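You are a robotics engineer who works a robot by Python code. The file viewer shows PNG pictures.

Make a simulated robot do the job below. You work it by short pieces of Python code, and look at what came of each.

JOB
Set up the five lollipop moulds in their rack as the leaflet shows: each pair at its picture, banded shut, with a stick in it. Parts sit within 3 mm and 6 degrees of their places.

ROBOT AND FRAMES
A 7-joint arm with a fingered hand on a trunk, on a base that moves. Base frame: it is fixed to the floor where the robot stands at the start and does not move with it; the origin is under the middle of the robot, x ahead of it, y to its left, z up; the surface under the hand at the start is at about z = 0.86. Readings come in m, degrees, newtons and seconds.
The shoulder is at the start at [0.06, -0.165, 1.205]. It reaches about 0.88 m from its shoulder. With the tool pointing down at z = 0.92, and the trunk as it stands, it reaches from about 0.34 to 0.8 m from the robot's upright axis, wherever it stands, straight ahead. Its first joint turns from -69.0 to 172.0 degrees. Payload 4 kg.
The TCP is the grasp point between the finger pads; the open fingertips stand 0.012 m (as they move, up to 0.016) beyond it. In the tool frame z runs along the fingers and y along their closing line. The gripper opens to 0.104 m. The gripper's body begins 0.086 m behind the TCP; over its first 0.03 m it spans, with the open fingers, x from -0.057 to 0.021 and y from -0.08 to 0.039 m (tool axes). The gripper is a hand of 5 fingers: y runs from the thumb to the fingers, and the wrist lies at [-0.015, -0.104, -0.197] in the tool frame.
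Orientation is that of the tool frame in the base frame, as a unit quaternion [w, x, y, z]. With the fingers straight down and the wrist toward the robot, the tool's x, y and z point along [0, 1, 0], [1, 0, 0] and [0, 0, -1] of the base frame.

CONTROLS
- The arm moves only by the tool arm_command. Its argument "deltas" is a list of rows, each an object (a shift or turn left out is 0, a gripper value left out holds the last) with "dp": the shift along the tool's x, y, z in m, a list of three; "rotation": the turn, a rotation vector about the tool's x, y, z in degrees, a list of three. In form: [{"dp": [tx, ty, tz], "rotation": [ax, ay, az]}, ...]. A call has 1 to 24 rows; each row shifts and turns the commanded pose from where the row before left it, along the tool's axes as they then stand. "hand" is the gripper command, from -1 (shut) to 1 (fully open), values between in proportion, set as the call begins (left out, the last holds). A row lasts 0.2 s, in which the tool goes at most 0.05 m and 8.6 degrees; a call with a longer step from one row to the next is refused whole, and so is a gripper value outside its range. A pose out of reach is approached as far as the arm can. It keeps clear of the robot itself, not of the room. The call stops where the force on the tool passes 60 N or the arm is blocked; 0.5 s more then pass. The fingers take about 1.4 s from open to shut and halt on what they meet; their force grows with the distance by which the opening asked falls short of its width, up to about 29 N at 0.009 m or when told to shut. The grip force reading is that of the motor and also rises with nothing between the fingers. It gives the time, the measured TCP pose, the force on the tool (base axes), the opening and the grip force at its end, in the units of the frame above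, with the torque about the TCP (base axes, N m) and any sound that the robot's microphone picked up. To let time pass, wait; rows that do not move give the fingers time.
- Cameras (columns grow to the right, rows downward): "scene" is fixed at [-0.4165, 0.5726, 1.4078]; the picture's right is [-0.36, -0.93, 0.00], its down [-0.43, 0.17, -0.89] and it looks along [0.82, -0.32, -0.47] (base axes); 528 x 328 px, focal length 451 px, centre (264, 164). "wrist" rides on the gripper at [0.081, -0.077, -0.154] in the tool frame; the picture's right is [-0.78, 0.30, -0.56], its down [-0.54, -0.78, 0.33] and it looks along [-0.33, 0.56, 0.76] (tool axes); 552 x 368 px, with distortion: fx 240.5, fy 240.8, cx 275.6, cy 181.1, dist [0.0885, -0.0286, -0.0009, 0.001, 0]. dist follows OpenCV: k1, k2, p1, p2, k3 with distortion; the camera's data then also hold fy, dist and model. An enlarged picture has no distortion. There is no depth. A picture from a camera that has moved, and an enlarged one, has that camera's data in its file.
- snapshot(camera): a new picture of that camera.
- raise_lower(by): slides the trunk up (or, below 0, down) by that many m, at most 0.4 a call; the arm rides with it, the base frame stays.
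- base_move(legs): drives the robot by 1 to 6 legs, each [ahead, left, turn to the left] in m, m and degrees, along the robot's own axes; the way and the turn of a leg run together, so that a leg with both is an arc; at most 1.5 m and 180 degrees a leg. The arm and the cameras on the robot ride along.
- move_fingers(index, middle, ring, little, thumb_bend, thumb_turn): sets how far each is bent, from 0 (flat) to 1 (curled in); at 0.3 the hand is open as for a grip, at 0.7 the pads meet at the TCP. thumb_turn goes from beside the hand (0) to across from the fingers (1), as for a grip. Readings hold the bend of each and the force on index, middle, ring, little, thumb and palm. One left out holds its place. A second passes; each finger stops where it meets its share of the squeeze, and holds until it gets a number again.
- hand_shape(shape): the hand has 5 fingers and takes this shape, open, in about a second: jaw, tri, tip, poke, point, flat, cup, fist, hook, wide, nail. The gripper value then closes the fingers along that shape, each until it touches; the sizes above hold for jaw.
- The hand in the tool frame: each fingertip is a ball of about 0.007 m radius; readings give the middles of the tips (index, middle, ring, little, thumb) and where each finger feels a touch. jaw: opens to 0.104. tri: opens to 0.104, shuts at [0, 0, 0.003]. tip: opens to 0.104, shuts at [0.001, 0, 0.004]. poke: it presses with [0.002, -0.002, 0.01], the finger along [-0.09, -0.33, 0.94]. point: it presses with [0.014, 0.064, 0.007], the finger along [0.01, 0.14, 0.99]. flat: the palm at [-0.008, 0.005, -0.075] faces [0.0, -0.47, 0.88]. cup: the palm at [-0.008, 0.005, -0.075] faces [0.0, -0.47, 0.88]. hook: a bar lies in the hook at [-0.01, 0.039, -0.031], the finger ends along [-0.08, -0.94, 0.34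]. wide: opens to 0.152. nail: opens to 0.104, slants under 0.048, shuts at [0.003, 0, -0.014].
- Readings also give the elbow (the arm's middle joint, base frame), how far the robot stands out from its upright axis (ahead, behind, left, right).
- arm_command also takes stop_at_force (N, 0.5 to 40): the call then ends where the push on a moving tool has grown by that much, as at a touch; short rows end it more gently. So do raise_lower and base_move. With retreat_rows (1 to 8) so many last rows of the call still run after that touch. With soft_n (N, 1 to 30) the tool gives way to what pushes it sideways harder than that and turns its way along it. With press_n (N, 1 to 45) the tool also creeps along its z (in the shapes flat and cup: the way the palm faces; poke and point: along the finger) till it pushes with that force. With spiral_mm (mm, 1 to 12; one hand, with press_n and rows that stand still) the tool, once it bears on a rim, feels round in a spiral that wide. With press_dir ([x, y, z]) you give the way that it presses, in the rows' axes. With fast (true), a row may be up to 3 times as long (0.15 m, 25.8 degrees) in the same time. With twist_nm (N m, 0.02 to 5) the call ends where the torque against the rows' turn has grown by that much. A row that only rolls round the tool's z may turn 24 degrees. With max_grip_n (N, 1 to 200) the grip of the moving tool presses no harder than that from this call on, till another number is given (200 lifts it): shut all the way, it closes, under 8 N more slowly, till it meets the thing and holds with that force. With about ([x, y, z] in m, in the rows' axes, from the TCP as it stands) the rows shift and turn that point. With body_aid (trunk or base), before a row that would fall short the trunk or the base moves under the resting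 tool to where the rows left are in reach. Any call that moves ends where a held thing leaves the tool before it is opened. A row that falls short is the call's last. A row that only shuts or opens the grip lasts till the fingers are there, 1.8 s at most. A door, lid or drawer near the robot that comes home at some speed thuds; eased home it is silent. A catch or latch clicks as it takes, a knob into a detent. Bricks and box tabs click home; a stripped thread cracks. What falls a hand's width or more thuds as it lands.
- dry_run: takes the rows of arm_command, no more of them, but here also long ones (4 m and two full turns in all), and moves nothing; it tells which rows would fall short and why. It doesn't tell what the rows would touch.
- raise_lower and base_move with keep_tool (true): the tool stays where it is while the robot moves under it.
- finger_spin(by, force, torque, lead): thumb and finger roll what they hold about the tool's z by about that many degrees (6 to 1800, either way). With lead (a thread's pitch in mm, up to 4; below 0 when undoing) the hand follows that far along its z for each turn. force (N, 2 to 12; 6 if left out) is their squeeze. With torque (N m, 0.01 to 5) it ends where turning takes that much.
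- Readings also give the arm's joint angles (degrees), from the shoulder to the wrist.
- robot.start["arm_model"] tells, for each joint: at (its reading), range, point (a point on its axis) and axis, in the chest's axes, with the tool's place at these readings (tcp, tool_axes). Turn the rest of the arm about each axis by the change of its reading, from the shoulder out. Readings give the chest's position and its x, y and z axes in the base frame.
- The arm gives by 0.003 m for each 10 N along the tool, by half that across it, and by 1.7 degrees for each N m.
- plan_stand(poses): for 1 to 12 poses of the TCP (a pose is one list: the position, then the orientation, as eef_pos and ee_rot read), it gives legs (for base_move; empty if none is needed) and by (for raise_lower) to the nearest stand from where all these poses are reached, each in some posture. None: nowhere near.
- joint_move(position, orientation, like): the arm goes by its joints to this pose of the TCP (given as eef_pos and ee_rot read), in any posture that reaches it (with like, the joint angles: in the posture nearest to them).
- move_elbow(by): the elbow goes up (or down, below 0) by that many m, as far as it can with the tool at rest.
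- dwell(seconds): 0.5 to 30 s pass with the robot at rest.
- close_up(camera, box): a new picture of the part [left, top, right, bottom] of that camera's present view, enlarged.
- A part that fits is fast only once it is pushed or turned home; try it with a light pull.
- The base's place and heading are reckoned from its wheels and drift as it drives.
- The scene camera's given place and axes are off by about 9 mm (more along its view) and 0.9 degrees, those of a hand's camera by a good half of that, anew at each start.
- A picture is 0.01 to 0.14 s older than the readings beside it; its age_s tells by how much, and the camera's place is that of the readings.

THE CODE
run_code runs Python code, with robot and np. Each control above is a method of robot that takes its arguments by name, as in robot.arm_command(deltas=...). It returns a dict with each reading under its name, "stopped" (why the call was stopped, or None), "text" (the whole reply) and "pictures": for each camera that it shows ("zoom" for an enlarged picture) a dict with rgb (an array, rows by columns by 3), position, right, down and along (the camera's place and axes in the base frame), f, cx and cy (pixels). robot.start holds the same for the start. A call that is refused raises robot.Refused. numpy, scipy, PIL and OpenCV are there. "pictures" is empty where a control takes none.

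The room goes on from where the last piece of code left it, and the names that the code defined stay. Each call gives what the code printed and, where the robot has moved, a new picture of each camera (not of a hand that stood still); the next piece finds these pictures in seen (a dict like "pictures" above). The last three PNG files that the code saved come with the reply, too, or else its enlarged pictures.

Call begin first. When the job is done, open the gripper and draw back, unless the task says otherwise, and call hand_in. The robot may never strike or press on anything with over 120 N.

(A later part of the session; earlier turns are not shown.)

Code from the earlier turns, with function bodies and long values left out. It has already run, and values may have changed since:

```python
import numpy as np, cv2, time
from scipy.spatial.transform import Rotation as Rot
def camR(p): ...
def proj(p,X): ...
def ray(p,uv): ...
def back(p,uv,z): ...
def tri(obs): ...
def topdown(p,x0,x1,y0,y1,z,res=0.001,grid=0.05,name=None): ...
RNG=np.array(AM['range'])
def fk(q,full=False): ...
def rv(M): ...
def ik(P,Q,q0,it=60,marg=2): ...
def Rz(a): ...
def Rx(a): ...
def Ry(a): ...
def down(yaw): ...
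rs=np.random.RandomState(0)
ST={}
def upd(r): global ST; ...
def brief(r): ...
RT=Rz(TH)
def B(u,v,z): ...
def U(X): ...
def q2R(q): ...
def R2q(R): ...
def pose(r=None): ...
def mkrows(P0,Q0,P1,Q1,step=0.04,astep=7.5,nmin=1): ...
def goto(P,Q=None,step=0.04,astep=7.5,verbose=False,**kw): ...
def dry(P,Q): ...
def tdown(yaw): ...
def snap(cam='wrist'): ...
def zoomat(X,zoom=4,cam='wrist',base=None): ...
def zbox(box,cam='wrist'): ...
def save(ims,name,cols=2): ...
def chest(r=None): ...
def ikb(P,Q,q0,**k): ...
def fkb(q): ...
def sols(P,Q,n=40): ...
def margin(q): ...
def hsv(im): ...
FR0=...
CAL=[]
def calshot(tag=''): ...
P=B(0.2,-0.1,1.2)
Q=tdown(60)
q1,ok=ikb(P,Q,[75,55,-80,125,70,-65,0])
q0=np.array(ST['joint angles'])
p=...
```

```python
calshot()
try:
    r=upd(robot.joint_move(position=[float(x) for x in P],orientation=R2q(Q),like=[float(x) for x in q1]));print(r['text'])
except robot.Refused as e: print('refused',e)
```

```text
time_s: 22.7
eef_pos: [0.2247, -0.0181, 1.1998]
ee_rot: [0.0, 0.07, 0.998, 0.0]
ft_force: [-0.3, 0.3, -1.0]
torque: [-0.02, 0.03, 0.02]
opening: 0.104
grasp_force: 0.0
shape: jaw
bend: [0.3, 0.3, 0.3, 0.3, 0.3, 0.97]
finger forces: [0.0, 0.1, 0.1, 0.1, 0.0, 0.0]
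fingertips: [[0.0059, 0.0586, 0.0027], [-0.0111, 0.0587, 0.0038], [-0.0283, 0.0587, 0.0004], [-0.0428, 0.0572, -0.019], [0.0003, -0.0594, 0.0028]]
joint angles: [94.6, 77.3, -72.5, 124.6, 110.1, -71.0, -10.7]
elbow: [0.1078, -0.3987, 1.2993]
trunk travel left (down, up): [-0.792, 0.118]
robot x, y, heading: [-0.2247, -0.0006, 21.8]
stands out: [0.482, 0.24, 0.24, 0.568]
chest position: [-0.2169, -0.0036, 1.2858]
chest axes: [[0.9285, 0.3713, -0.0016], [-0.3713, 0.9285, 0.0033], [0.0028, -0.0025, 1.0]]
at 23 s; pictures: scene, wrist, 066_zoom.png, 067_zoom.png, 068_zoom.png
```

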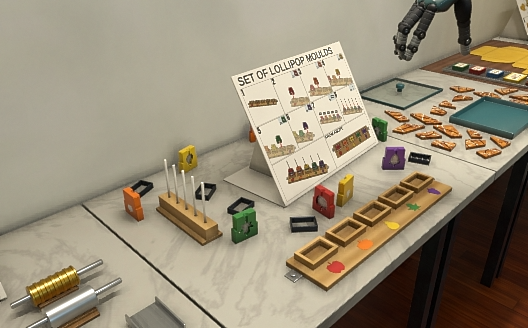

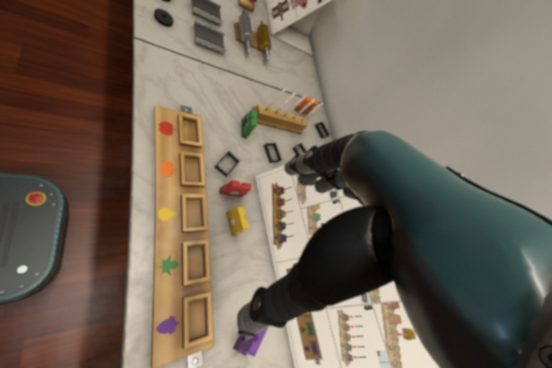

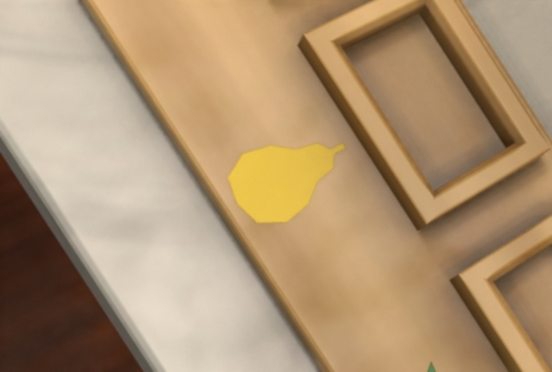

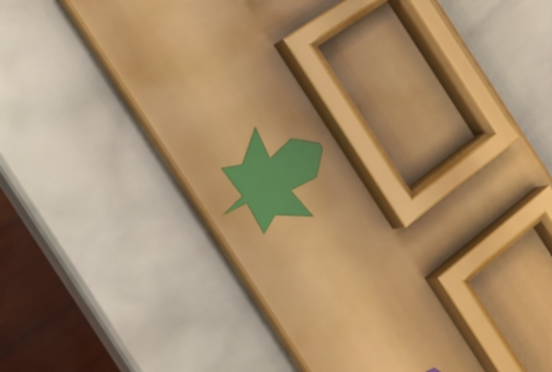

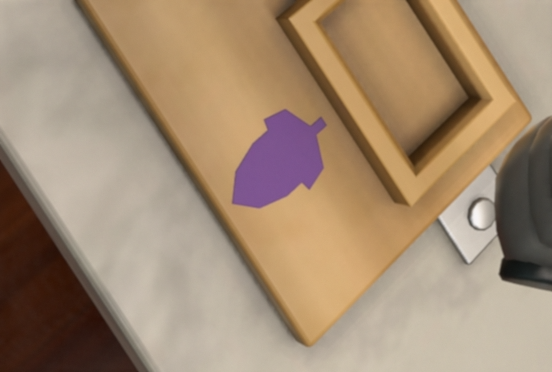

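```python
calshot()
n0=len(CAL)
for (u,v,z,yaw,rx,ry) in [(0.24,-0.12,1.08,90,0,0),(0.25,-0.02,1.0,90,0,0),(0.25,0.1,1.0,90,0,0),(0.2,-0.05,1.05,130,0,0),(0.16,-0.1,1.05,165,0,0),(0.25,-0.1,1.02,90,15,0),(0.25,-0.1,1.02,90,0,-20),(0.25,-0.1,1.05,90,0,0)]:
    P=B(u,v,z);Q=RT@Rx(rx)@Ry(ry)@down(yaw)
    t=dry(P,Q)
    if not t.startswith('every'): print(t[:200]);continue
    goto(P,Q,verbose=True);calshot()
save([d['full'] for d in CAL[n0:]],'a.png',3)
```

```text
at [ 0.2388 -0.1191  1.081 ] err mm [-1.2  0.9  1. ] deg 0.12 F [-0.2, 0.0, 0.5] q [78.4, 70.2, -77.1, 108.1, 117.0, -71.4, -57.0]
at [ 0.249  -0.0201  0.9988] err mm [-1.  -0.1 -1.2] deg 0.12 F [0.2, -0.2, -0.7] q [73.4, 56.8, -84.1, 108.6, 104.9, -57.8, -47.0]
at [0.2514 0.1009 0.9999] err mm [ 1.4  0.9 -0.1] deg 0.19 F [-0.4, 0.1, -0.7] q [76.0, 39.7, -87.9, 106.5, 94.8, -53.3, -29.4]
at [ 0.2001 -0.0498  1.0497] err mm [ 0.1  0.2 -0.3] deg 0.50 F [0.7, -0.7, 0.0] q [77.8, 55.7, -80.7, 107.3, 119.6, -84.3, -80.9]
at [ 0.1609 -0.1003  1.0502] err mm [ 0.9 -0.3  0.2] deg 0.21 F [0.2, 0.5, -0.2] q [77.3, 55.8, -81.0, 110.3, 117.5, -103.8, -106.9]
at [ 0.2479 -0.0999  1.0205] err mm [-2.1  0.1  0.5] deg 0.37 F [-0.1, 0.9, -0.3] q [63.6, 69.3, -75.3, 101.1, 129.2, -60.4, -76.1]
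at [ 0.2519 -0.1015  1.0182] err mm [ 1.9 -1.5 -1.8] deg 0.31 F [0.2, -0.5, 1.2] q [65.6, 75.1, -77.5, 119.0, 98.8, -45.7, -62.1]
at [ 0.2505 -0.0998  1.0508] err mm [0.5 0.2 0.8] deg 0.69 F [0.4, 0.4, -0.3] q [71.8, 66.3, -73.9, 106.6, 113.3, -69.1, -56.8]
at 35 s; pictures: scene, wrist, a.png
```

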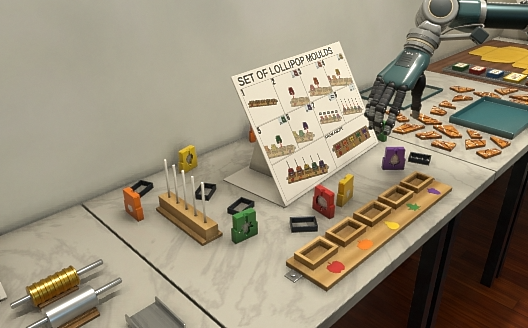

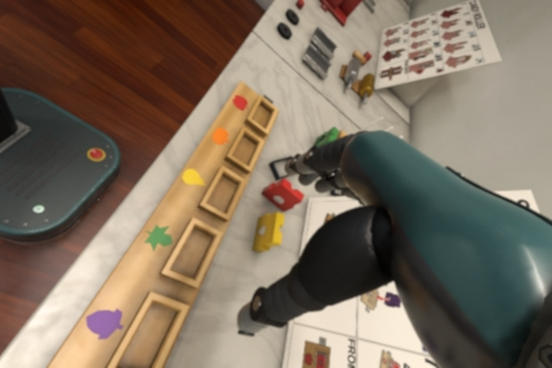

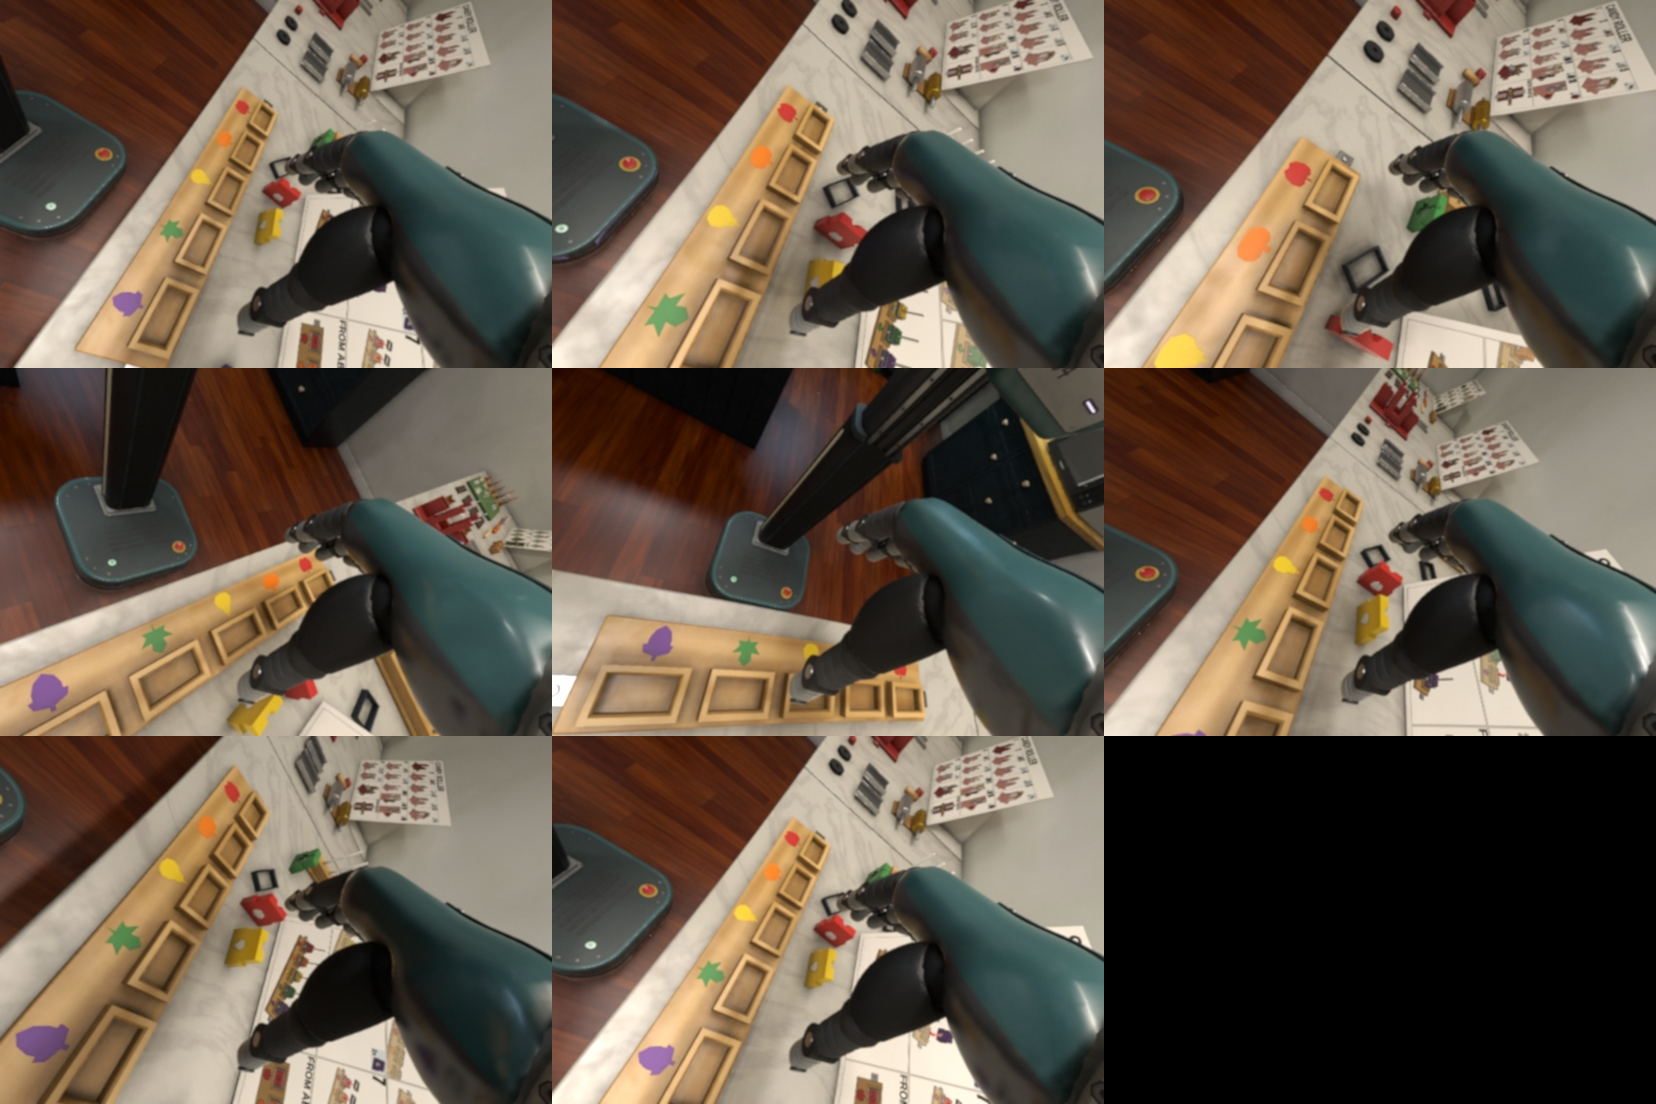

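```python
from scipy import ndimage as ndi
from scipy.optimize import least_squares
def rect(p,C,half=0.03,res=0.0002,R=None):
    R=RT if R is None else R
    hs=(half,half) if np.isscalar(half) else half
    a=np.arange(hs[0],-hs[0],-res);b=np.arange(hs[1],-hs[1],-res)
    A,Bb=np.meshgrid(a,b,indexing='ij')
    X=np.asarray(C)+A[...,None]*R[:,0]+Bb[...,None]*R[:,1]
    uv=proj(p,X).astype(np.float32)
    return cv2.remap(np.ascontiguousarray(p['rgb']),uv[...,0],uv[...,1],cv2.INTER_LINEAR),X
def fruit(p,k,C):
    im,X=rect(p,C,0.032)
    f=cv2.GaussianBlur(im.astype(np.float32),(0,0),1.0)+1e-3
    h=hsv(im).astype(int);H,S,V=h[...,0],h[...,1],h[...,2]
    m={'red':((H<6)|(H>170))&(S>110),'orange':(H>6)&(H<15)&(S>160),'yellow':(H>21)&(H<35)&(S>120),'green':(H>40)&(H<90)&(S>50),'purple':(H>120)&(H<160)&(S>50)}[k]&(V>50)
    lab,n=ndi.label(ndi.binary_opening(m,iterations=2))
    if n==0: return None
    s=ndi.sum(m,lab,range(1,n+1));m=lab==(np.argmax(s)+1)
    inn=ndi.binary_erosion(m,iterations=8);out=ndi.binary_dilation(m,iterations=14)&~ndi.binary_dilation(m,iterations=8)
    if inn.sum()<50: return None
    ch=f/f.sum(-1,keepdims=True)
    ci=np.median(f[inn],0);co=np.median(f[out],0)
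    # blend fraction, insensitive to shading of the wood
    d=ci-co*(ci@co)/(co@co)
    al=(f@d)/(ci@d)
    m2=(al>0.5)&ndi.binary_dilation(m,iterations=30)
    lab,n=ndi.label(m2);m2=ndi.binary_fill_holes(lab==np.bincount(lab[inn]).argmax())
    c=X[m2].mean(0);vis=im.copy();vis[m2^ndi.binary_erosion(m2)]=(0,0,255)
    return c,m2.sum()*0.04,vis
OBS=[];vs=[]
for i,d in enumerate(CAL):
    s=''
    for k,z in d['z'].items():
        o=fruit(z,k,FR0[k])
        if o is None: continue
        OBS.append((i,k,z,proj(z,o[0]),o[1]));vs.append(cv2.resize(o[2],(130,130),interpolation=cv2.INTER_AREA))
        s+=' %s %s %.0f'%(k,(U(o[0])[:2]*1000).round(1),o[1])
    print(i,s)
save(vs,'a.png',10)
```

```text
0  red [183.2 169.5] 761 orange [185.3  77.1] 712 yellow [183.7 -15.5] 548 green [ 192.2 -104.9] 332 purple [ 187.3 -203.6] 342
1  yellow [185.8 -11.8] 544 green [ 191.8 -104.3] 496 purple [ 192.7 -197.1] 547
2  green [ 189.4 -100.1] 502 purple [ 190.5 -193.1] 547
3  green [ 187.2 -101. ] 496 purple [ 188.2 -193.6] 543
4  yellow [179.7 -11.9] 551 green [ 185.4 -104.8] 497 purple [ 185.9 -198. ] 550
5  red [184.3 167.5] 767 orange [186.3  74.7] 723 yellow [184.6 -18.4] 554
6  red [186.1 169.7] 743 orange [188.1  78.2] 704 yellow [186.4 -13.6] 537 green [ 192.6 -105.4] 483 purple [ 193.4 -197.5] 536
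7  red [188.8 169.3] 739 orange [190.8  78. ] 702 yellow [189.1 -13.7] 536 green [ 195.1 -105.2] 482 purple [ 196.1 -197. ] 534
8  red [189.  174.1] 757 orange [190.9  81.5] 718 yellow [189.1 -11. ] 547 green [ 195.1 -103.5] 495 purple [ 196. -196.] 543
9  red [186.7 174.7] 777 orange [188.6  81.3] 731 yellow [186.9 -12.2] 556 green [ 193.  -105.5] 506
10  red [187.1 168.1] 770 orange [189.2  75. ] 724
11  red [189.2 175.1] 758 orange [191.6  82.5] 712 yellow [190.3 -10.1] 546 green [ 196.8 -102.6] 496 purple [ 198.1 -195.2] 545
12  red [196.1 181.6] 343 yellow [185.4  -7.7] 358 green [196.  -99.4] 496 purple [ 196.8 -191.9] 542
13  red [188.  177.1] 770 orange [190.2  83.9] 729 yellow [188.7  -9.2] 555 green [ 194.9 -102.2] 502
14  red [187.4 175.8] 771 orange [189.4  82.9] 729 yellow [187.7 -10.1] 555 green [ 193.8 -103.3] 505
15  red [187.4 175. ] 761 orange [189.5  82.3] 721 yellow [188.  -10.3] 548 green [ 194.2 -102.8] 495 purple [ 195.3 -195.4] 543
at 35 s; pictures: a.png
```

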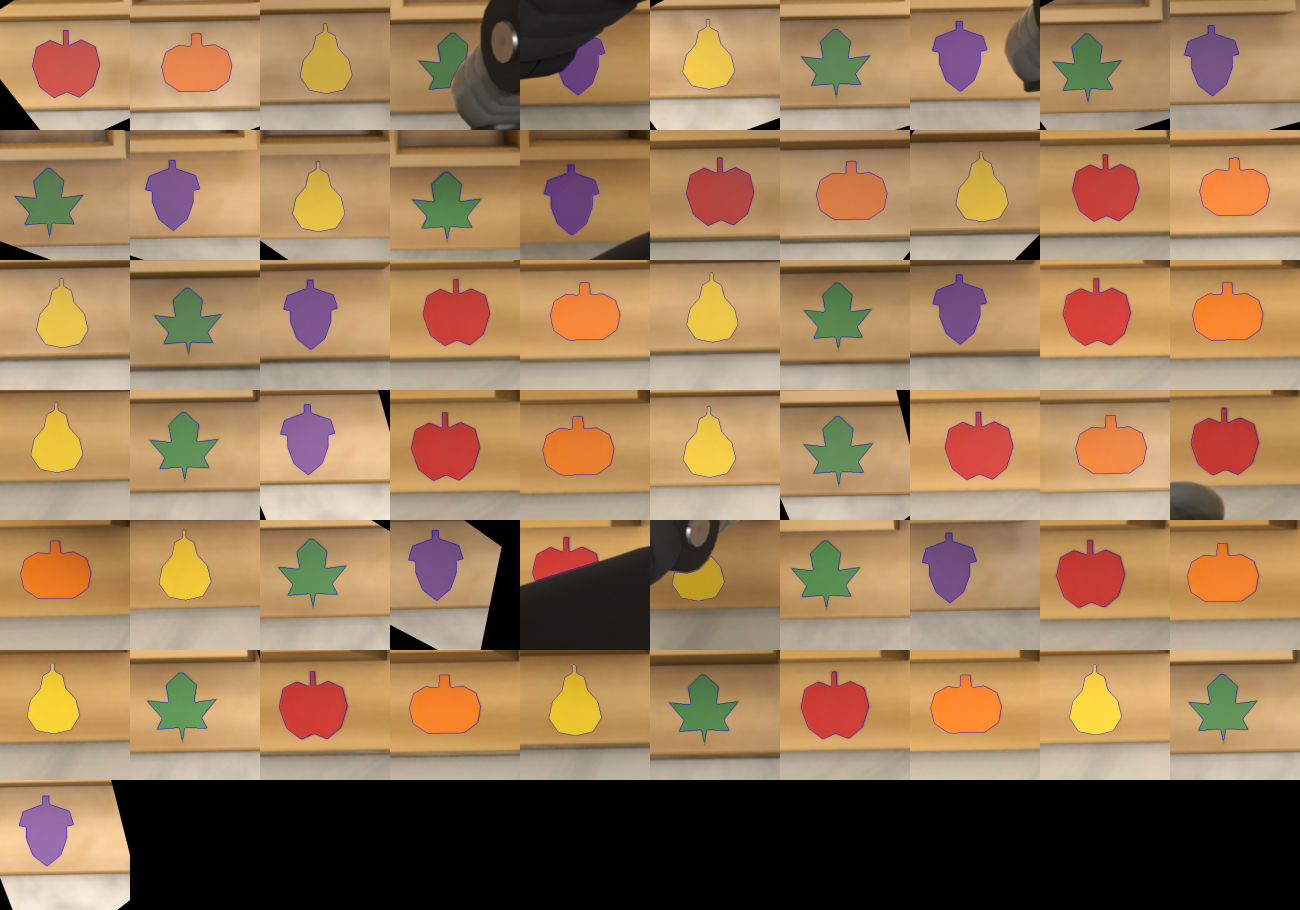

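```python
KEYS=list(FR0)
med={k:np.median([o[4] for o in OBS if o[1]==k]) for k in KEYS}
good=[o for o in OBS if abs(o[4]/med[o[1]]-1)<0.07]
def corr(p,d):
    R=camR(p);q=dict(p);q['position']=p['position']+d[:3]@R
    R2=Rot.from_rotvec(d[3:6]).as_matrix()@R
    q['right'],q['down'],q['along']=R2;return q
def res(x):
    o=[]
    for i,k,z,uv,a in good:
        X=x[6+3*KEYS.index(k):9+3*KEYS.index(k)];q=corr(z,x[:6])
        o+=list((proj(q,X)-uv)/z['f']*np.linalg.norm(X-q['position'])*1000)
    return np.array(o)
x0=np.r_[np.zeros(6),np.concatenate([FR0[k] for k in KEYS])]
s=least_squares(res,x0,x_scale=0.001)
print(s.x[:3]*1000,np.degrees(s.x[3:6]),'rms',np.sqrt(np.mean(s.fun**2)),np.abs(s.fun).max())
cov=np.linalg.inv(s.jac.T@s.jac)*np.mean(s.fun**2);print(np.sqrt(np.diag(cov))[:9]*1000)
FR={k:s.x[6+3*i:9+3*i] for i,k in enumerate(KEYS)}
for k in KEYS: print(k,U(FR[k])*1000)
rr=s.fun.reshape(-1,2)
for i in range(len(CAL)): print(i,[tuple(rr[j].round(2).tolist()) for j,o in enumerate(good) if o[0]==i])
DW=s.x[:6].copy()
```

```text
[ 0.4321 -1.1719  6.7985] [-0.1475  0.5019  0.1117] rms 0.8623293375281045 2.580391404630481
[0.8953 0.6955 0.801  1.4655 1.4204 1.7601 0.415  0.5874 1.2085]
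red [185.2642 168.0175 874.2236]
orange [187.6695  77.6983 875.1748]
yellow [186.5876 -12.3691 876.2976]
green [ 192.7745 -101.7647  877.043 ]
purple [ 194.3145 -191.2005  877.2984]
0 [(0.35, 0.29), (0.23, 0.26), (0.46, 0.22)]
1 [(-1.8, 2.57), (-1.32, 2.58), (-0.76, 2.37)]
2 [(1.33, 0.56), (1.12, 0.53)]
3 [(-1.43, -1.36), (-1.09, -1.18)]
4 [(-0.76, -1.64), (-0.46, -1.58), (-0.34, -1.98)]
5 [(0.04, -0.57), (0.2, -0.73), (0.59, -1.01)]
6 [(0.34, 0.75), (0.47, 0.7), (0.82, 0.38), (0.56, 0.25), (0.76, -0.14)]
7 [(-0.83, -0.64), (-0.65, -0.28), (-0.35, -0.11), (-0.39, -0.05), (-0.2, -0.01)]
8 [(-0.17, -0.59), (0.02, -0.61), (0.2, -0.68), (0.31, -1.07), (0.77, -1.36)]
9 [(-0.08, 1.28), (0.1, 1.22), (0.3, 1.22), (0.26, 1.24)]
10 [(-0.28, -0.98), (-0.53, -0.93)]
11 [(1.03, 0.11), (0.55, -0.08), (0.17, -0.34), (-0.2, -0.95), (-0.56, -1.43)]
12 [(0.5, 0.54), (0.03, 0.84)]
13 [(-0.69, 1.02), (-0.79, 0.64), (-0.91, 0.31), (-1.35, -0.06)]
14 [(0.87, -0.82), (0.91, -0.52), (1.13, -0.27), (1.38, -0.48)]
15 [(0.41, 0.61), (0.3, 0.44), (0.22, 0.39), (-0.08, 0.18), (-0.31, 0.52)]
at 35 s; pictures: none, as the robot has not moved
```

```python
def fr_err(keys=('yellow','green','purple')):
    p=snap();o=[]
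    for k in keys:
        z=corr(zoomat(FR[k],4,base=p),DW);c=fruit(z,k,FR[k])[0];o.append(U(c-FR[k])[:2]*1000)
    return np.round(np.concatenate(o),2),U(p['position'])*1000,p['along']
print(ST['eef_pos'],ST['ee_rot'],*fr_err())
r=upd(robot.dwell(seconds=1.0));print(ST['eef_pos'],ST['ee_rot'],*fr_err())
r=upd(robot.dwell(seconds=1.0));print(ST['eef_pos'],ST['ee_rot'],*fr_err())
for dp in [[0,0,0],[0.002,0,0],[0.002,0,0],[-0.004,0,0],[0,0.003,0],[0,-0.003,0],[0,0,-0.02],[0,0,0.02],[0.02,0,0],[-0.02,0,0]]:
    r=upd(robot.arm_command(deltas=[{'dp':dp}]));print(dp,U(ST['eef_pos'])*1000,ST['ee_rot'],*fr_err())
```

```text
[0.2697, 0.0013, 1.0508] [-0.003, -0.195, 0.981, 0.003] [-0.43  0.26 -0.05  0.2  -0.03  0.37] [ 168.9605 -178.1671 1204.4   ] [ 0.0918  0.6458 -0.7579]
[0.2694, 0.0013, 1.0507] [-0.002, -0.195, 0.981, 0.003] [-1.01 -0.63 -0.62 -0.67 -0.61 -0.54] [ 167.4554 -178.4219 1204.6   ] [ 0.0933  0.645  -0.7584]
[0.2694, 0.0013, 1.0507] [-0.002, -0.195, 0.981, 0.003] [-1.01 -0.55 -0.61 -0.59 -0.58 -0.48] [ 167.4554 -178.4219 1204.6   ] [ 0.0934  0.645  -0.7585]
[0, 0, 0] [ 250.2703  -99.7137 1050.7   ] [-0.002, -0.195, 0.981, 0.003] [-1.   -0.56 -0.6  -0.62 -0.58 -0.51] [ 167.4554 -178.4219 1204.6   ] [ 0.0934  0.645  -0.7585]
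[0.002, 0, 0] [ 247.0018  -99.7952 1050.3   ] [-0.002, -0.195, 0.981, 0.003] [-1.09  0.43 -0.7   0.62 -0.66  1.01] [ 165.9008 -176.9309 1204.1   ] [ 0.0924  0.6449 -0.7586]
[0.002, 0, 0] [ 244.6782 -100.4742 1050.7   ] [-0.002, -0.195, 0.981, 0.003] [-1.42 -0.45 -1.13 -0.63 -1.18 -0.61] [ 163.0153 -179.0007 1205.1   ] [ 0.0935  0.6458 -0.7578]
[-0.004, 0, 0] [ 248.9704  -99.7277 1051.3   ] [-0.002, -0.195, 0.981, 0.003] [ 0.29 -0.13  0.59 -0.43  0.51 -0.53] [ 167.5482 -178.4594 1205.9   ] [ 0.0951  0.6456 -0.7577]
[0, 0.003, 0] [ 248.7268  -94.9916 1050.8   ] [-0.002, -0.195, 0.981, 0.003] [-0.23  0.85  0.11  0.46  0.04  0.29] [ 166.8157 -175.4671 1205.9   ] [ 0.094   0.646  -0.7576]
[0, -0.003, 0] [ 249.2523  -98.7631 1050.5   ] [-0.002, -0.195, 0.981, 0.003] [ 0.59 -0.67  0.89 -0.73  0.83 -0.67] [ 168.4791 -177.7569 1205.1   ] [ 0.0952  0.6448 -0.7584]
[0, 0, -0.02] [ 249.0313  -98.2424 1070.9   ] [-0.001, -0.194, 0.981, 0.003] [-0.3   0.83  0.1   0.53  0.11  0.46] [ 167.4966 -177.2522 1224.7   ] [ 0.0945  0.6465 -0.757 ]
[0, 0, 0.02] [ 248.3214  -99.4655 1051.2   ] [-0.001, -0.194, 0.981, 0.003] [0.51 0.99 0.96 0.56 0.97 0.38] [ 167.9424 -177.2166 1206.5   ] [ 0.0931  0.646  -0.7576]
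[0.02, 0, 0] [ 229.0613 -100.4201 1052.2   ] [-0.001, -0.194, 0.981, 0.003] [0.19 1.18 0.47 0.86 0.39 0.83] [ 148.053  -177.5933 1206.3   ] [ 0.0935  0.6464 -0.7573]
[-0.02, 0, 0] [ 247.7454  -99.5564 1052.2   ] [-0.001, -0.194, 0.981, 0.003] [-2.17  0.18 -1.87 -0.01 -2.    0.07] [ 165.7865 -177.7476 1205.4   ] [ 0.0935  0.6452 -0.7582]
at 43 s; pictures: scene, wrist, 197_zoom.png, 198_zoom.png, 199_zoom.png
```

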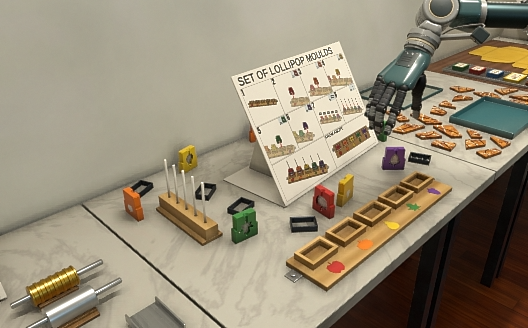

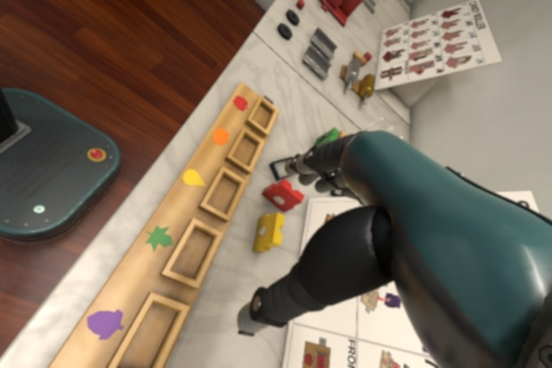

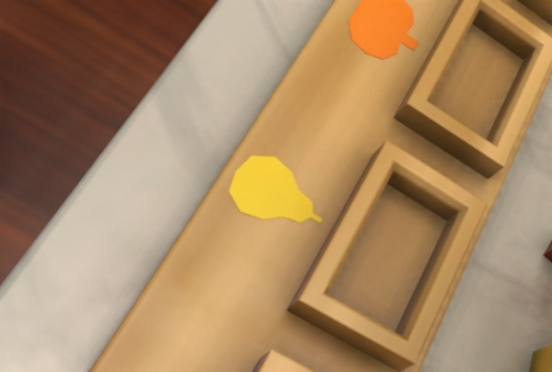

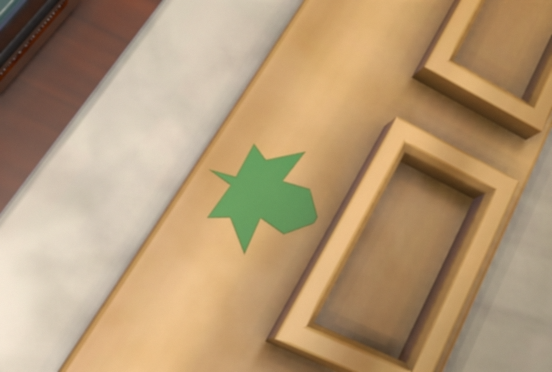

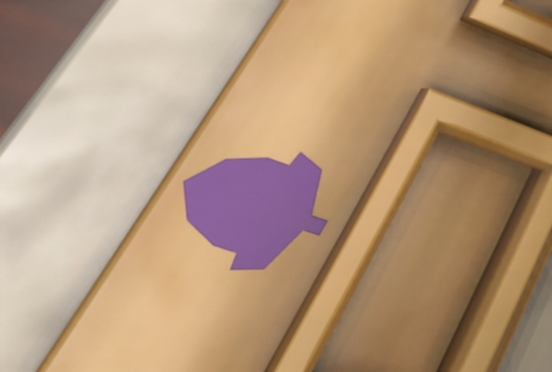

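```python
nV=len(CAL)
# nominal mount from the readings
Ms=[];ts=[]
for d in CAL:
    P_,Q_=d['pose'];p=d['full'];ts.append(Q_.T@(p['position']-P_));Ms.append(camR(p)@Q_)
ts=np.array(ts);MT=ts.mean(0);MR=Rot.from_matrix(np.array(Ms)).mean().as_matrix()
print('mount',MT*1000,ts.std(0)*1000,np.degrees(np.std([rv(m@MR.T) for m in Ms],0)))
def fused(p,PQ):
    P_,Q_=PQ;q=dict(p);R1=camR(p);R2=MR@Q_.T
    R=Rot.from_matrix(np.array([R1,R2])).mean().as_matrix()
    q['position']=0.5*(p['position']+P_+Q_@MT);q['right'],q['down'],q['along']=R;return q
def res2(x):
    o=[];F=x[6:16].reshape(5,2);z0=x[16];E=x[17:].reshape(-1,6)
    for i,k,z,uv,a in good:
        X=np.r_[F[KEYS.index(k)],z0];q=corr(corr(fused(z,CAL[i]['pose']),E[i]),x[:6])
        o+=list((proj(q,X)-uv)/z['f']*np.linalg.norm(X-q['position'])*1000/0.06)
    return np.r_[o,(E/np.r_[[0.0005]*3,[0.0015]*3]).ravel(),x[:3]/0.005,x[3:6]/0.01]
x0=np.r_[DW,np.concatenate([FR[k][:2] for k in KEYS]),0.876,np.zeros(6*nV)]
s=least_squares(res2,x0,x_scale=0.001)
n=2*len(good)
print(s.x[:3]*1000,np.degrees(s.x[3:6]),'rms',np.sqrt(np.mean(s.fun[:n]**2)),np.sqrt(np.mean(s.fun[n:]**2)))
cov=np.linalg.inv(s.jac.T@s.jac);print(np.sqrt(np.diag(cov))[:17]*1000)
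E=s.x[17:].reshape(-1,6);print(E.std(0)*1000)
DW=s.x[:6].copy();FR={k:np.r_[s.x[6+2*i:8+2*i],s.x[16]] for i,k in enumerate(KEYS)}
for k in KEYS: print(k,U(FR[k])*1000)
```

```text
mount [  81.7071  -76.9722 -154.3836] [1.1589 0.7054 0.8082] [0.1006 0.0851 0.0592]
[-0.822  -0.9308  5.621 ] [-0.234   0.2115  0.0447] rms 0.37777486783810166 0.7578408496975524
[0.864  0.6457 1.0977 1.4043 1.0475 1.7795 0.5323 0.4745 0.3798 0.3413 0.2592 0.2473 0.2279 0.2148 0.3198 0.2764 1.4344]
[0.2846 0.282  0.4663 1.2149 1.171  1.3262]
red [185.7425 168.1116 875.9099]
orange [188.0681  78.2543 875.9099]
yellow [186.8381 -11.6811 875.9099]
green [ 193.1343 -101.4376  875.9099]
purple [ 194.4117 -191.3086  875.9099]
at 43 s; pictures: none, as the robot has not moved
```

```python
def fix(p,PQ=None): return corr(fused(p,PQ or pose()),DW)
CF=[fix(d['full'],d['pose']) for d in CAL]
for nm,ob in dict(BL=[(0,(195,146)),(1,(115,96)),(4,(22,177)),(5,(272,179)),(6,(208,139))],TR=[(0,(474,135)),(1,(452,92)),(2,(466,34))],BR=[(4,(291,113)),(3,(253,142)),(5,(408,365))],TL=[(5,(446,57)),(6,(317,47))]).items():
    X,e=tri([(CF[i],uv) for i,uv in ob]);print(nm,U(X),np.round(e,4))
def tmap(p,u0,u1,v0,v1,z,res=0.001,grid=0.05):
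    C=B((u0+u1)/2,(v0+v1)/2,z);im,X=rect(p,C,((u1-u0)/2,(v1-v0)/2),res)
    if grid:
        ov=im.copy()
        us=np.arange(np.ceil(u0/grid)*grid,u1,grid);vs=np.arange(np.ceil(v0/grid)*grid,v1,grid)
        for x in us:
            r=int(round((u1-x)/res)); cv2.line(ov,(0,r),(im.shape[1],r),(0,255,255),1)
        for y in vs:
            c=int(round((v1-y)/res)); cv2.line(ov,(c,0),(c,im.shape[0]),(0,255,255),1)
        im=cv2.addWeighted(im,0.75,ov,0.25,0)
        for x in us: cv2.putText(im,'%.3g'%round(x,4),(2,int(round((u1-x)/res))-2),0,0.35,(0,0,255),1)
        for y in vs: cv2.putText(im,'%.3g'%round(y,4),(int(round((v1-y)/res))+2,10),0,0.35,(0,0,255),1)
    return im
save([tmap(CF[6],0.1,0.8,-0.5,0.5,0.867),tmap(CF[3],0.1,0.8,-0.5,0.5,0.867)],'a.png',1)
```

```text
BL [0.3836 0.0842 0.8834] [0.0024 0.0038 0.0035 0.0021 0.0061]
TR [ 0.5897 -0.318   1.1273] [0.0004 0.0007 0.0006]
BR [ 0.4292 -0.3285  0.8797] [0.0039 0.0009 0.0048]
TL [0.5367 0.1007 1.1295] [0.0001 0.0001]
at 43 s; pictures: a.png
```

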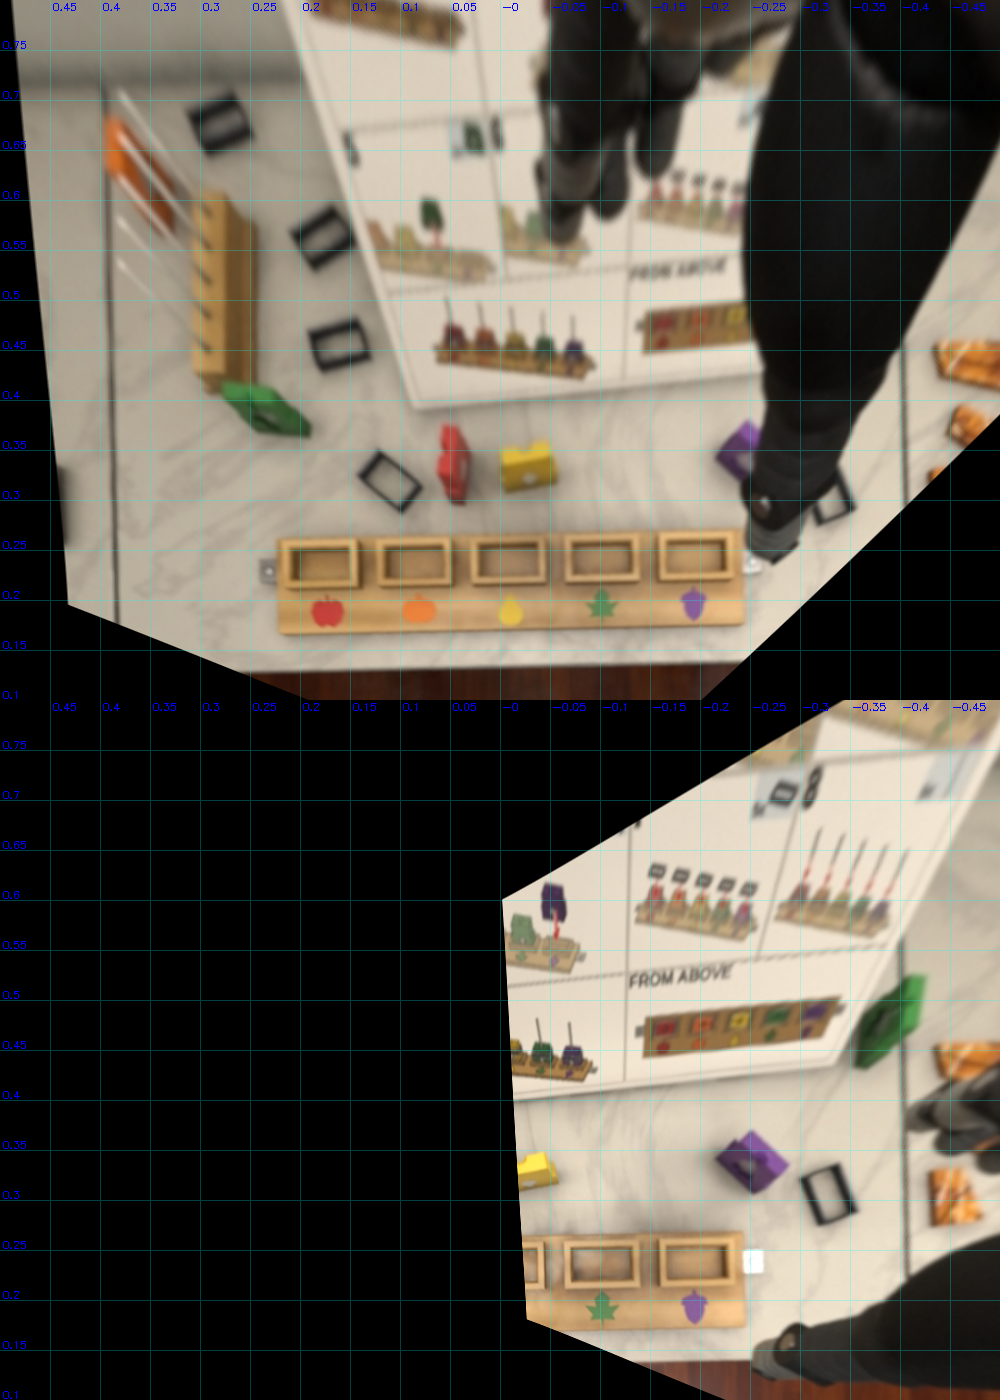

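```python
z1=zbox([340,0,528,150],'scene')
goto(B(0.25,0.2,1.06),tdown(0),verbose=True)
s=snap('scene');z2=zbox([280,20,528,200],'scene')
print(ST['joint angles'],U(ST['elbow']))
goto(B(0.25,0.2,1.06),tdown(90),verbose=True)
z3=zbox([280,0,528,200],'scene')
save([z1,z2,z3],'a.png',2)
```

```text
at [0.2515 0.1996 1.0587] err mm [ 1.5 -0.4 -1.3] deg 0.48 F [-0.3, -0.1, -0.6] q [79.1, 10.9, -84.8, 113.0, 44.4, -102.3, 94.6]
[79.1, 10.9, -84.8, 113.0, 44.4, -102.3, 94.6] [ 0.1834 -0.1303  1.2234]
at [0.2499 0.1996 1.0591] err mm [-0.1 -0.4 -0.9] deg 0.39 F [0.3, -1.0, -0.1] q [79.5, 24.7, -82.1, 102.3, 90.5, -59.5, -16.1]
at 50 s; pictures: scene, wrist, a.png
```

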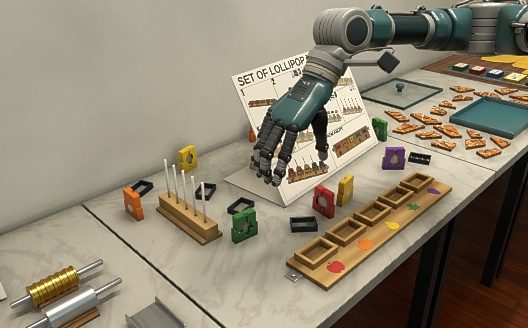

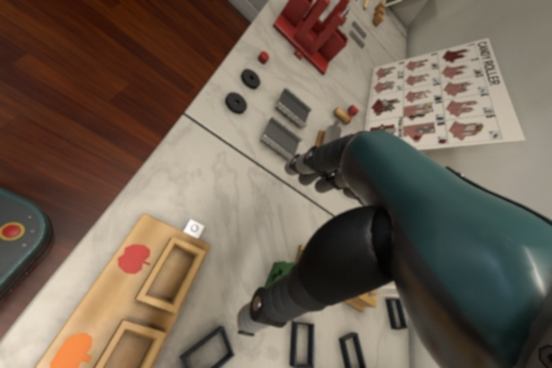

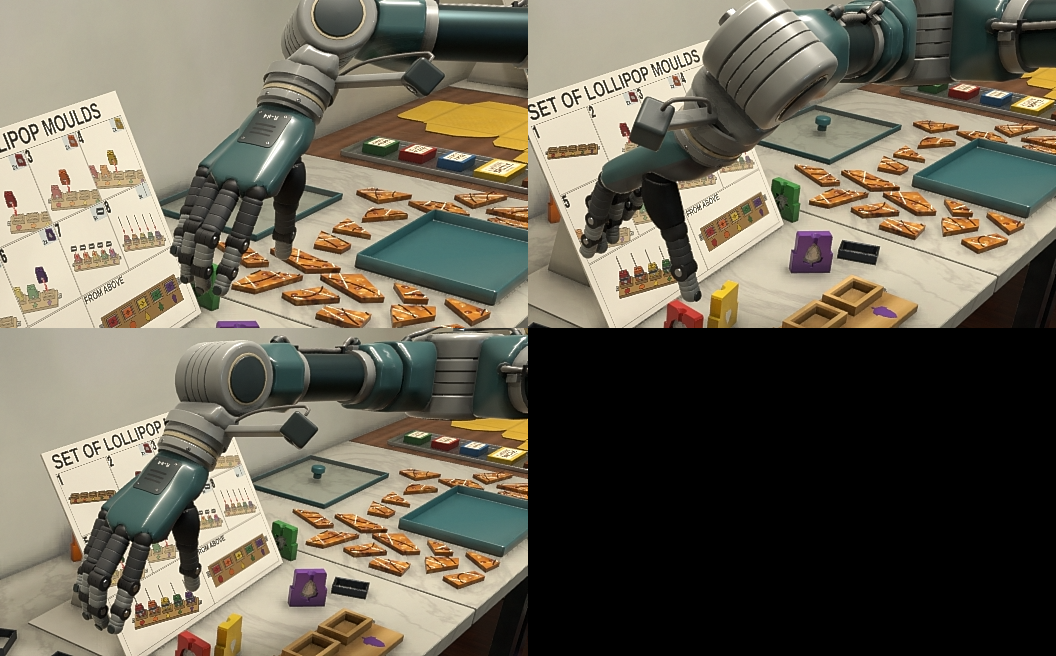

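```python
def seg(a,b,n,r): return [np.r_[np.array(a)+(np.array(b)-np.array(a))*t,r] for t in np.linspace(0,1,n)]
HS=[]
for x,zt in [(0.006,0.003),(-0.011,0.004),(-0.028,0.0),(-0.043,-0.019)]:
    HS+=seg([x,0.059,zt],[x,0.062,-0.04],4,0.010)+seg([x,0.062,-0.04],[x,0.03,-0.08],4,0.012)+seg([x,0.02,-0.085],[x*0.7-0.004,-0.04,-0.12],4,0.022)
HS+=seg([0,-0.06,0.003],[0,-0.058,-0.04],4,0.011)+seg([0,-0.058,-0.04],[0,-0.04,-0.1],4,0.018)
HS+=[np.r_[-0.015,-0.06,-0.138,0.042],np.r_[-0.015,-0.08,-0.165,0.042],np.r_[-0.015,-0.104,-0.197,0.062],np.r_[0.087,-0.087,-0.168,0.032],np.r_[0.045,-0.075,-0.15,0.022]]
HS=np.array(HS)
LF=np.array([[0.382,0.086,0.868],[0.431,-0.332,0.868],[0.590,-0.318,1.130],[0.538,0.101,1.130]])
def d_quad(X,q):
    o=q[0];a=q[1]-q[0];b=q[3]-q[0];la=np.linalg.norm(a);a=a/la;b=b-a*(b@a);lb=np.linalg.norm(b);b=b/lb
    Y=X-o;s=np.clip(Y@a,0,la);t=np.clip(Y@b,0,lb);return np.linalg.norm(Y-s[:,None]*a-t[:,None]*b,axis=1)
def d_box(X,lo,hi): return np.linalg.norm(np.maximum(np.maximum(np.array(lo)-X,X-np.array(hi)),0),axis=1)
OBST={'leaflet':lambda X:d_quad(X,LF)-0.003,'wall':lambda X:(0.715-0.022*X[:,1])-X[:,0],
      'sticks':lambda X:d_box(X,[0.41,0.245,0.86],[0.60,0.29,1.005])}
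def spheres(P,Q,q=None,ch=None):
    S=np.c_[P+HS[:,:3]@Q.T,HS[:,3]]
    if q is not None:
        c,C=ch or chest();pts=c+fk(q,True)[2]@C.T
        S=np.vstack([S,seg(pts[3],pts[5],10,0.05),seg(pts[1],pts[3],8,0.065)])
    return S
def clear(P,Q,q=None,ch=None,skip=()):
    S=spheres(P,Q,q,ch);X=U(S[:,:3])
    return {k:round(float((f(X)-S[:,3]).min()),3) for k,f in OBST.items() if k not in skip}
def pathclear(P1,Q1,skip=(),q0=None,P0=None,Q0=None):
    if P0 is None: P0,Q0=pose()
    q=np.array(ST['joint angles'] if q0 is None else q0);w=rv(Q0.T@Q1);m={};okk=True
    n=int(max(2,np.linalg.norm(P1-P0)/0.02,np.degrees(np.linalg.norm(w))/6))
    for s in np.linspace(0,1,n+1):
        P=P0+(P1-P0)*s;Q=Q0@Rot.from_rotvec(w*s).as_matrix();q,ok=ikb(P,Q,q,it=15);okk&=ok
        for k,v in clear(P,Q,q,skip=skip).items(): m[k]=min(m.get(k,9),v)
    return m,okk,q
def safe(P,Q,lim=0.015,skip=(),**kw):
    P=np.asarray(P,float);m,ok,q=pathclear(P,Q,skip)
    if min(m.values())<lim: raise RuntimeError('too near %s'%m)
    t=dry(P,Q)
    if not t.startswith('every'): raise RuntimeError(t[:300])
    return goto(P,Q,**kw)
VIEW={}
def look(name,X,zoom=6,p=None):
    p=p or fix(snap());z=fix(zoomat(X,zoom,base=p));VIEW.setdefault(name,[]).append(z);return z
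YC=B(0.322,-0.026,0.895);RC=B(0.325,0.045,0.895);BC=B(0.317,0.108,0.872)
for (u,v,z,yaw) in [(0.27,-0.1,0.99,90),(0.3,-0.13,0.99,45),(0.26,-0.1,0.99,0),(0.26,0.0,0.99,0),(0.3,0.0,0.99,60),(0.24,-0.02,0.99,130)]:
    try: safe(B(u,v,z),tdown(yaw))
    except RuntimeError as e: print(e);continue
    p=fix(snap())
    look('y',YC,5,p);look('r',RC,5,p);look('b',BC,6,p)
save(VIEW['y'],'a.png',3);save(VIEW['r'],'b.png',3);save(VIEW['b'],'c.png',3)
```

```text
at 63 s; pictures: scene, wrist, a.png, b.png, c.png
```

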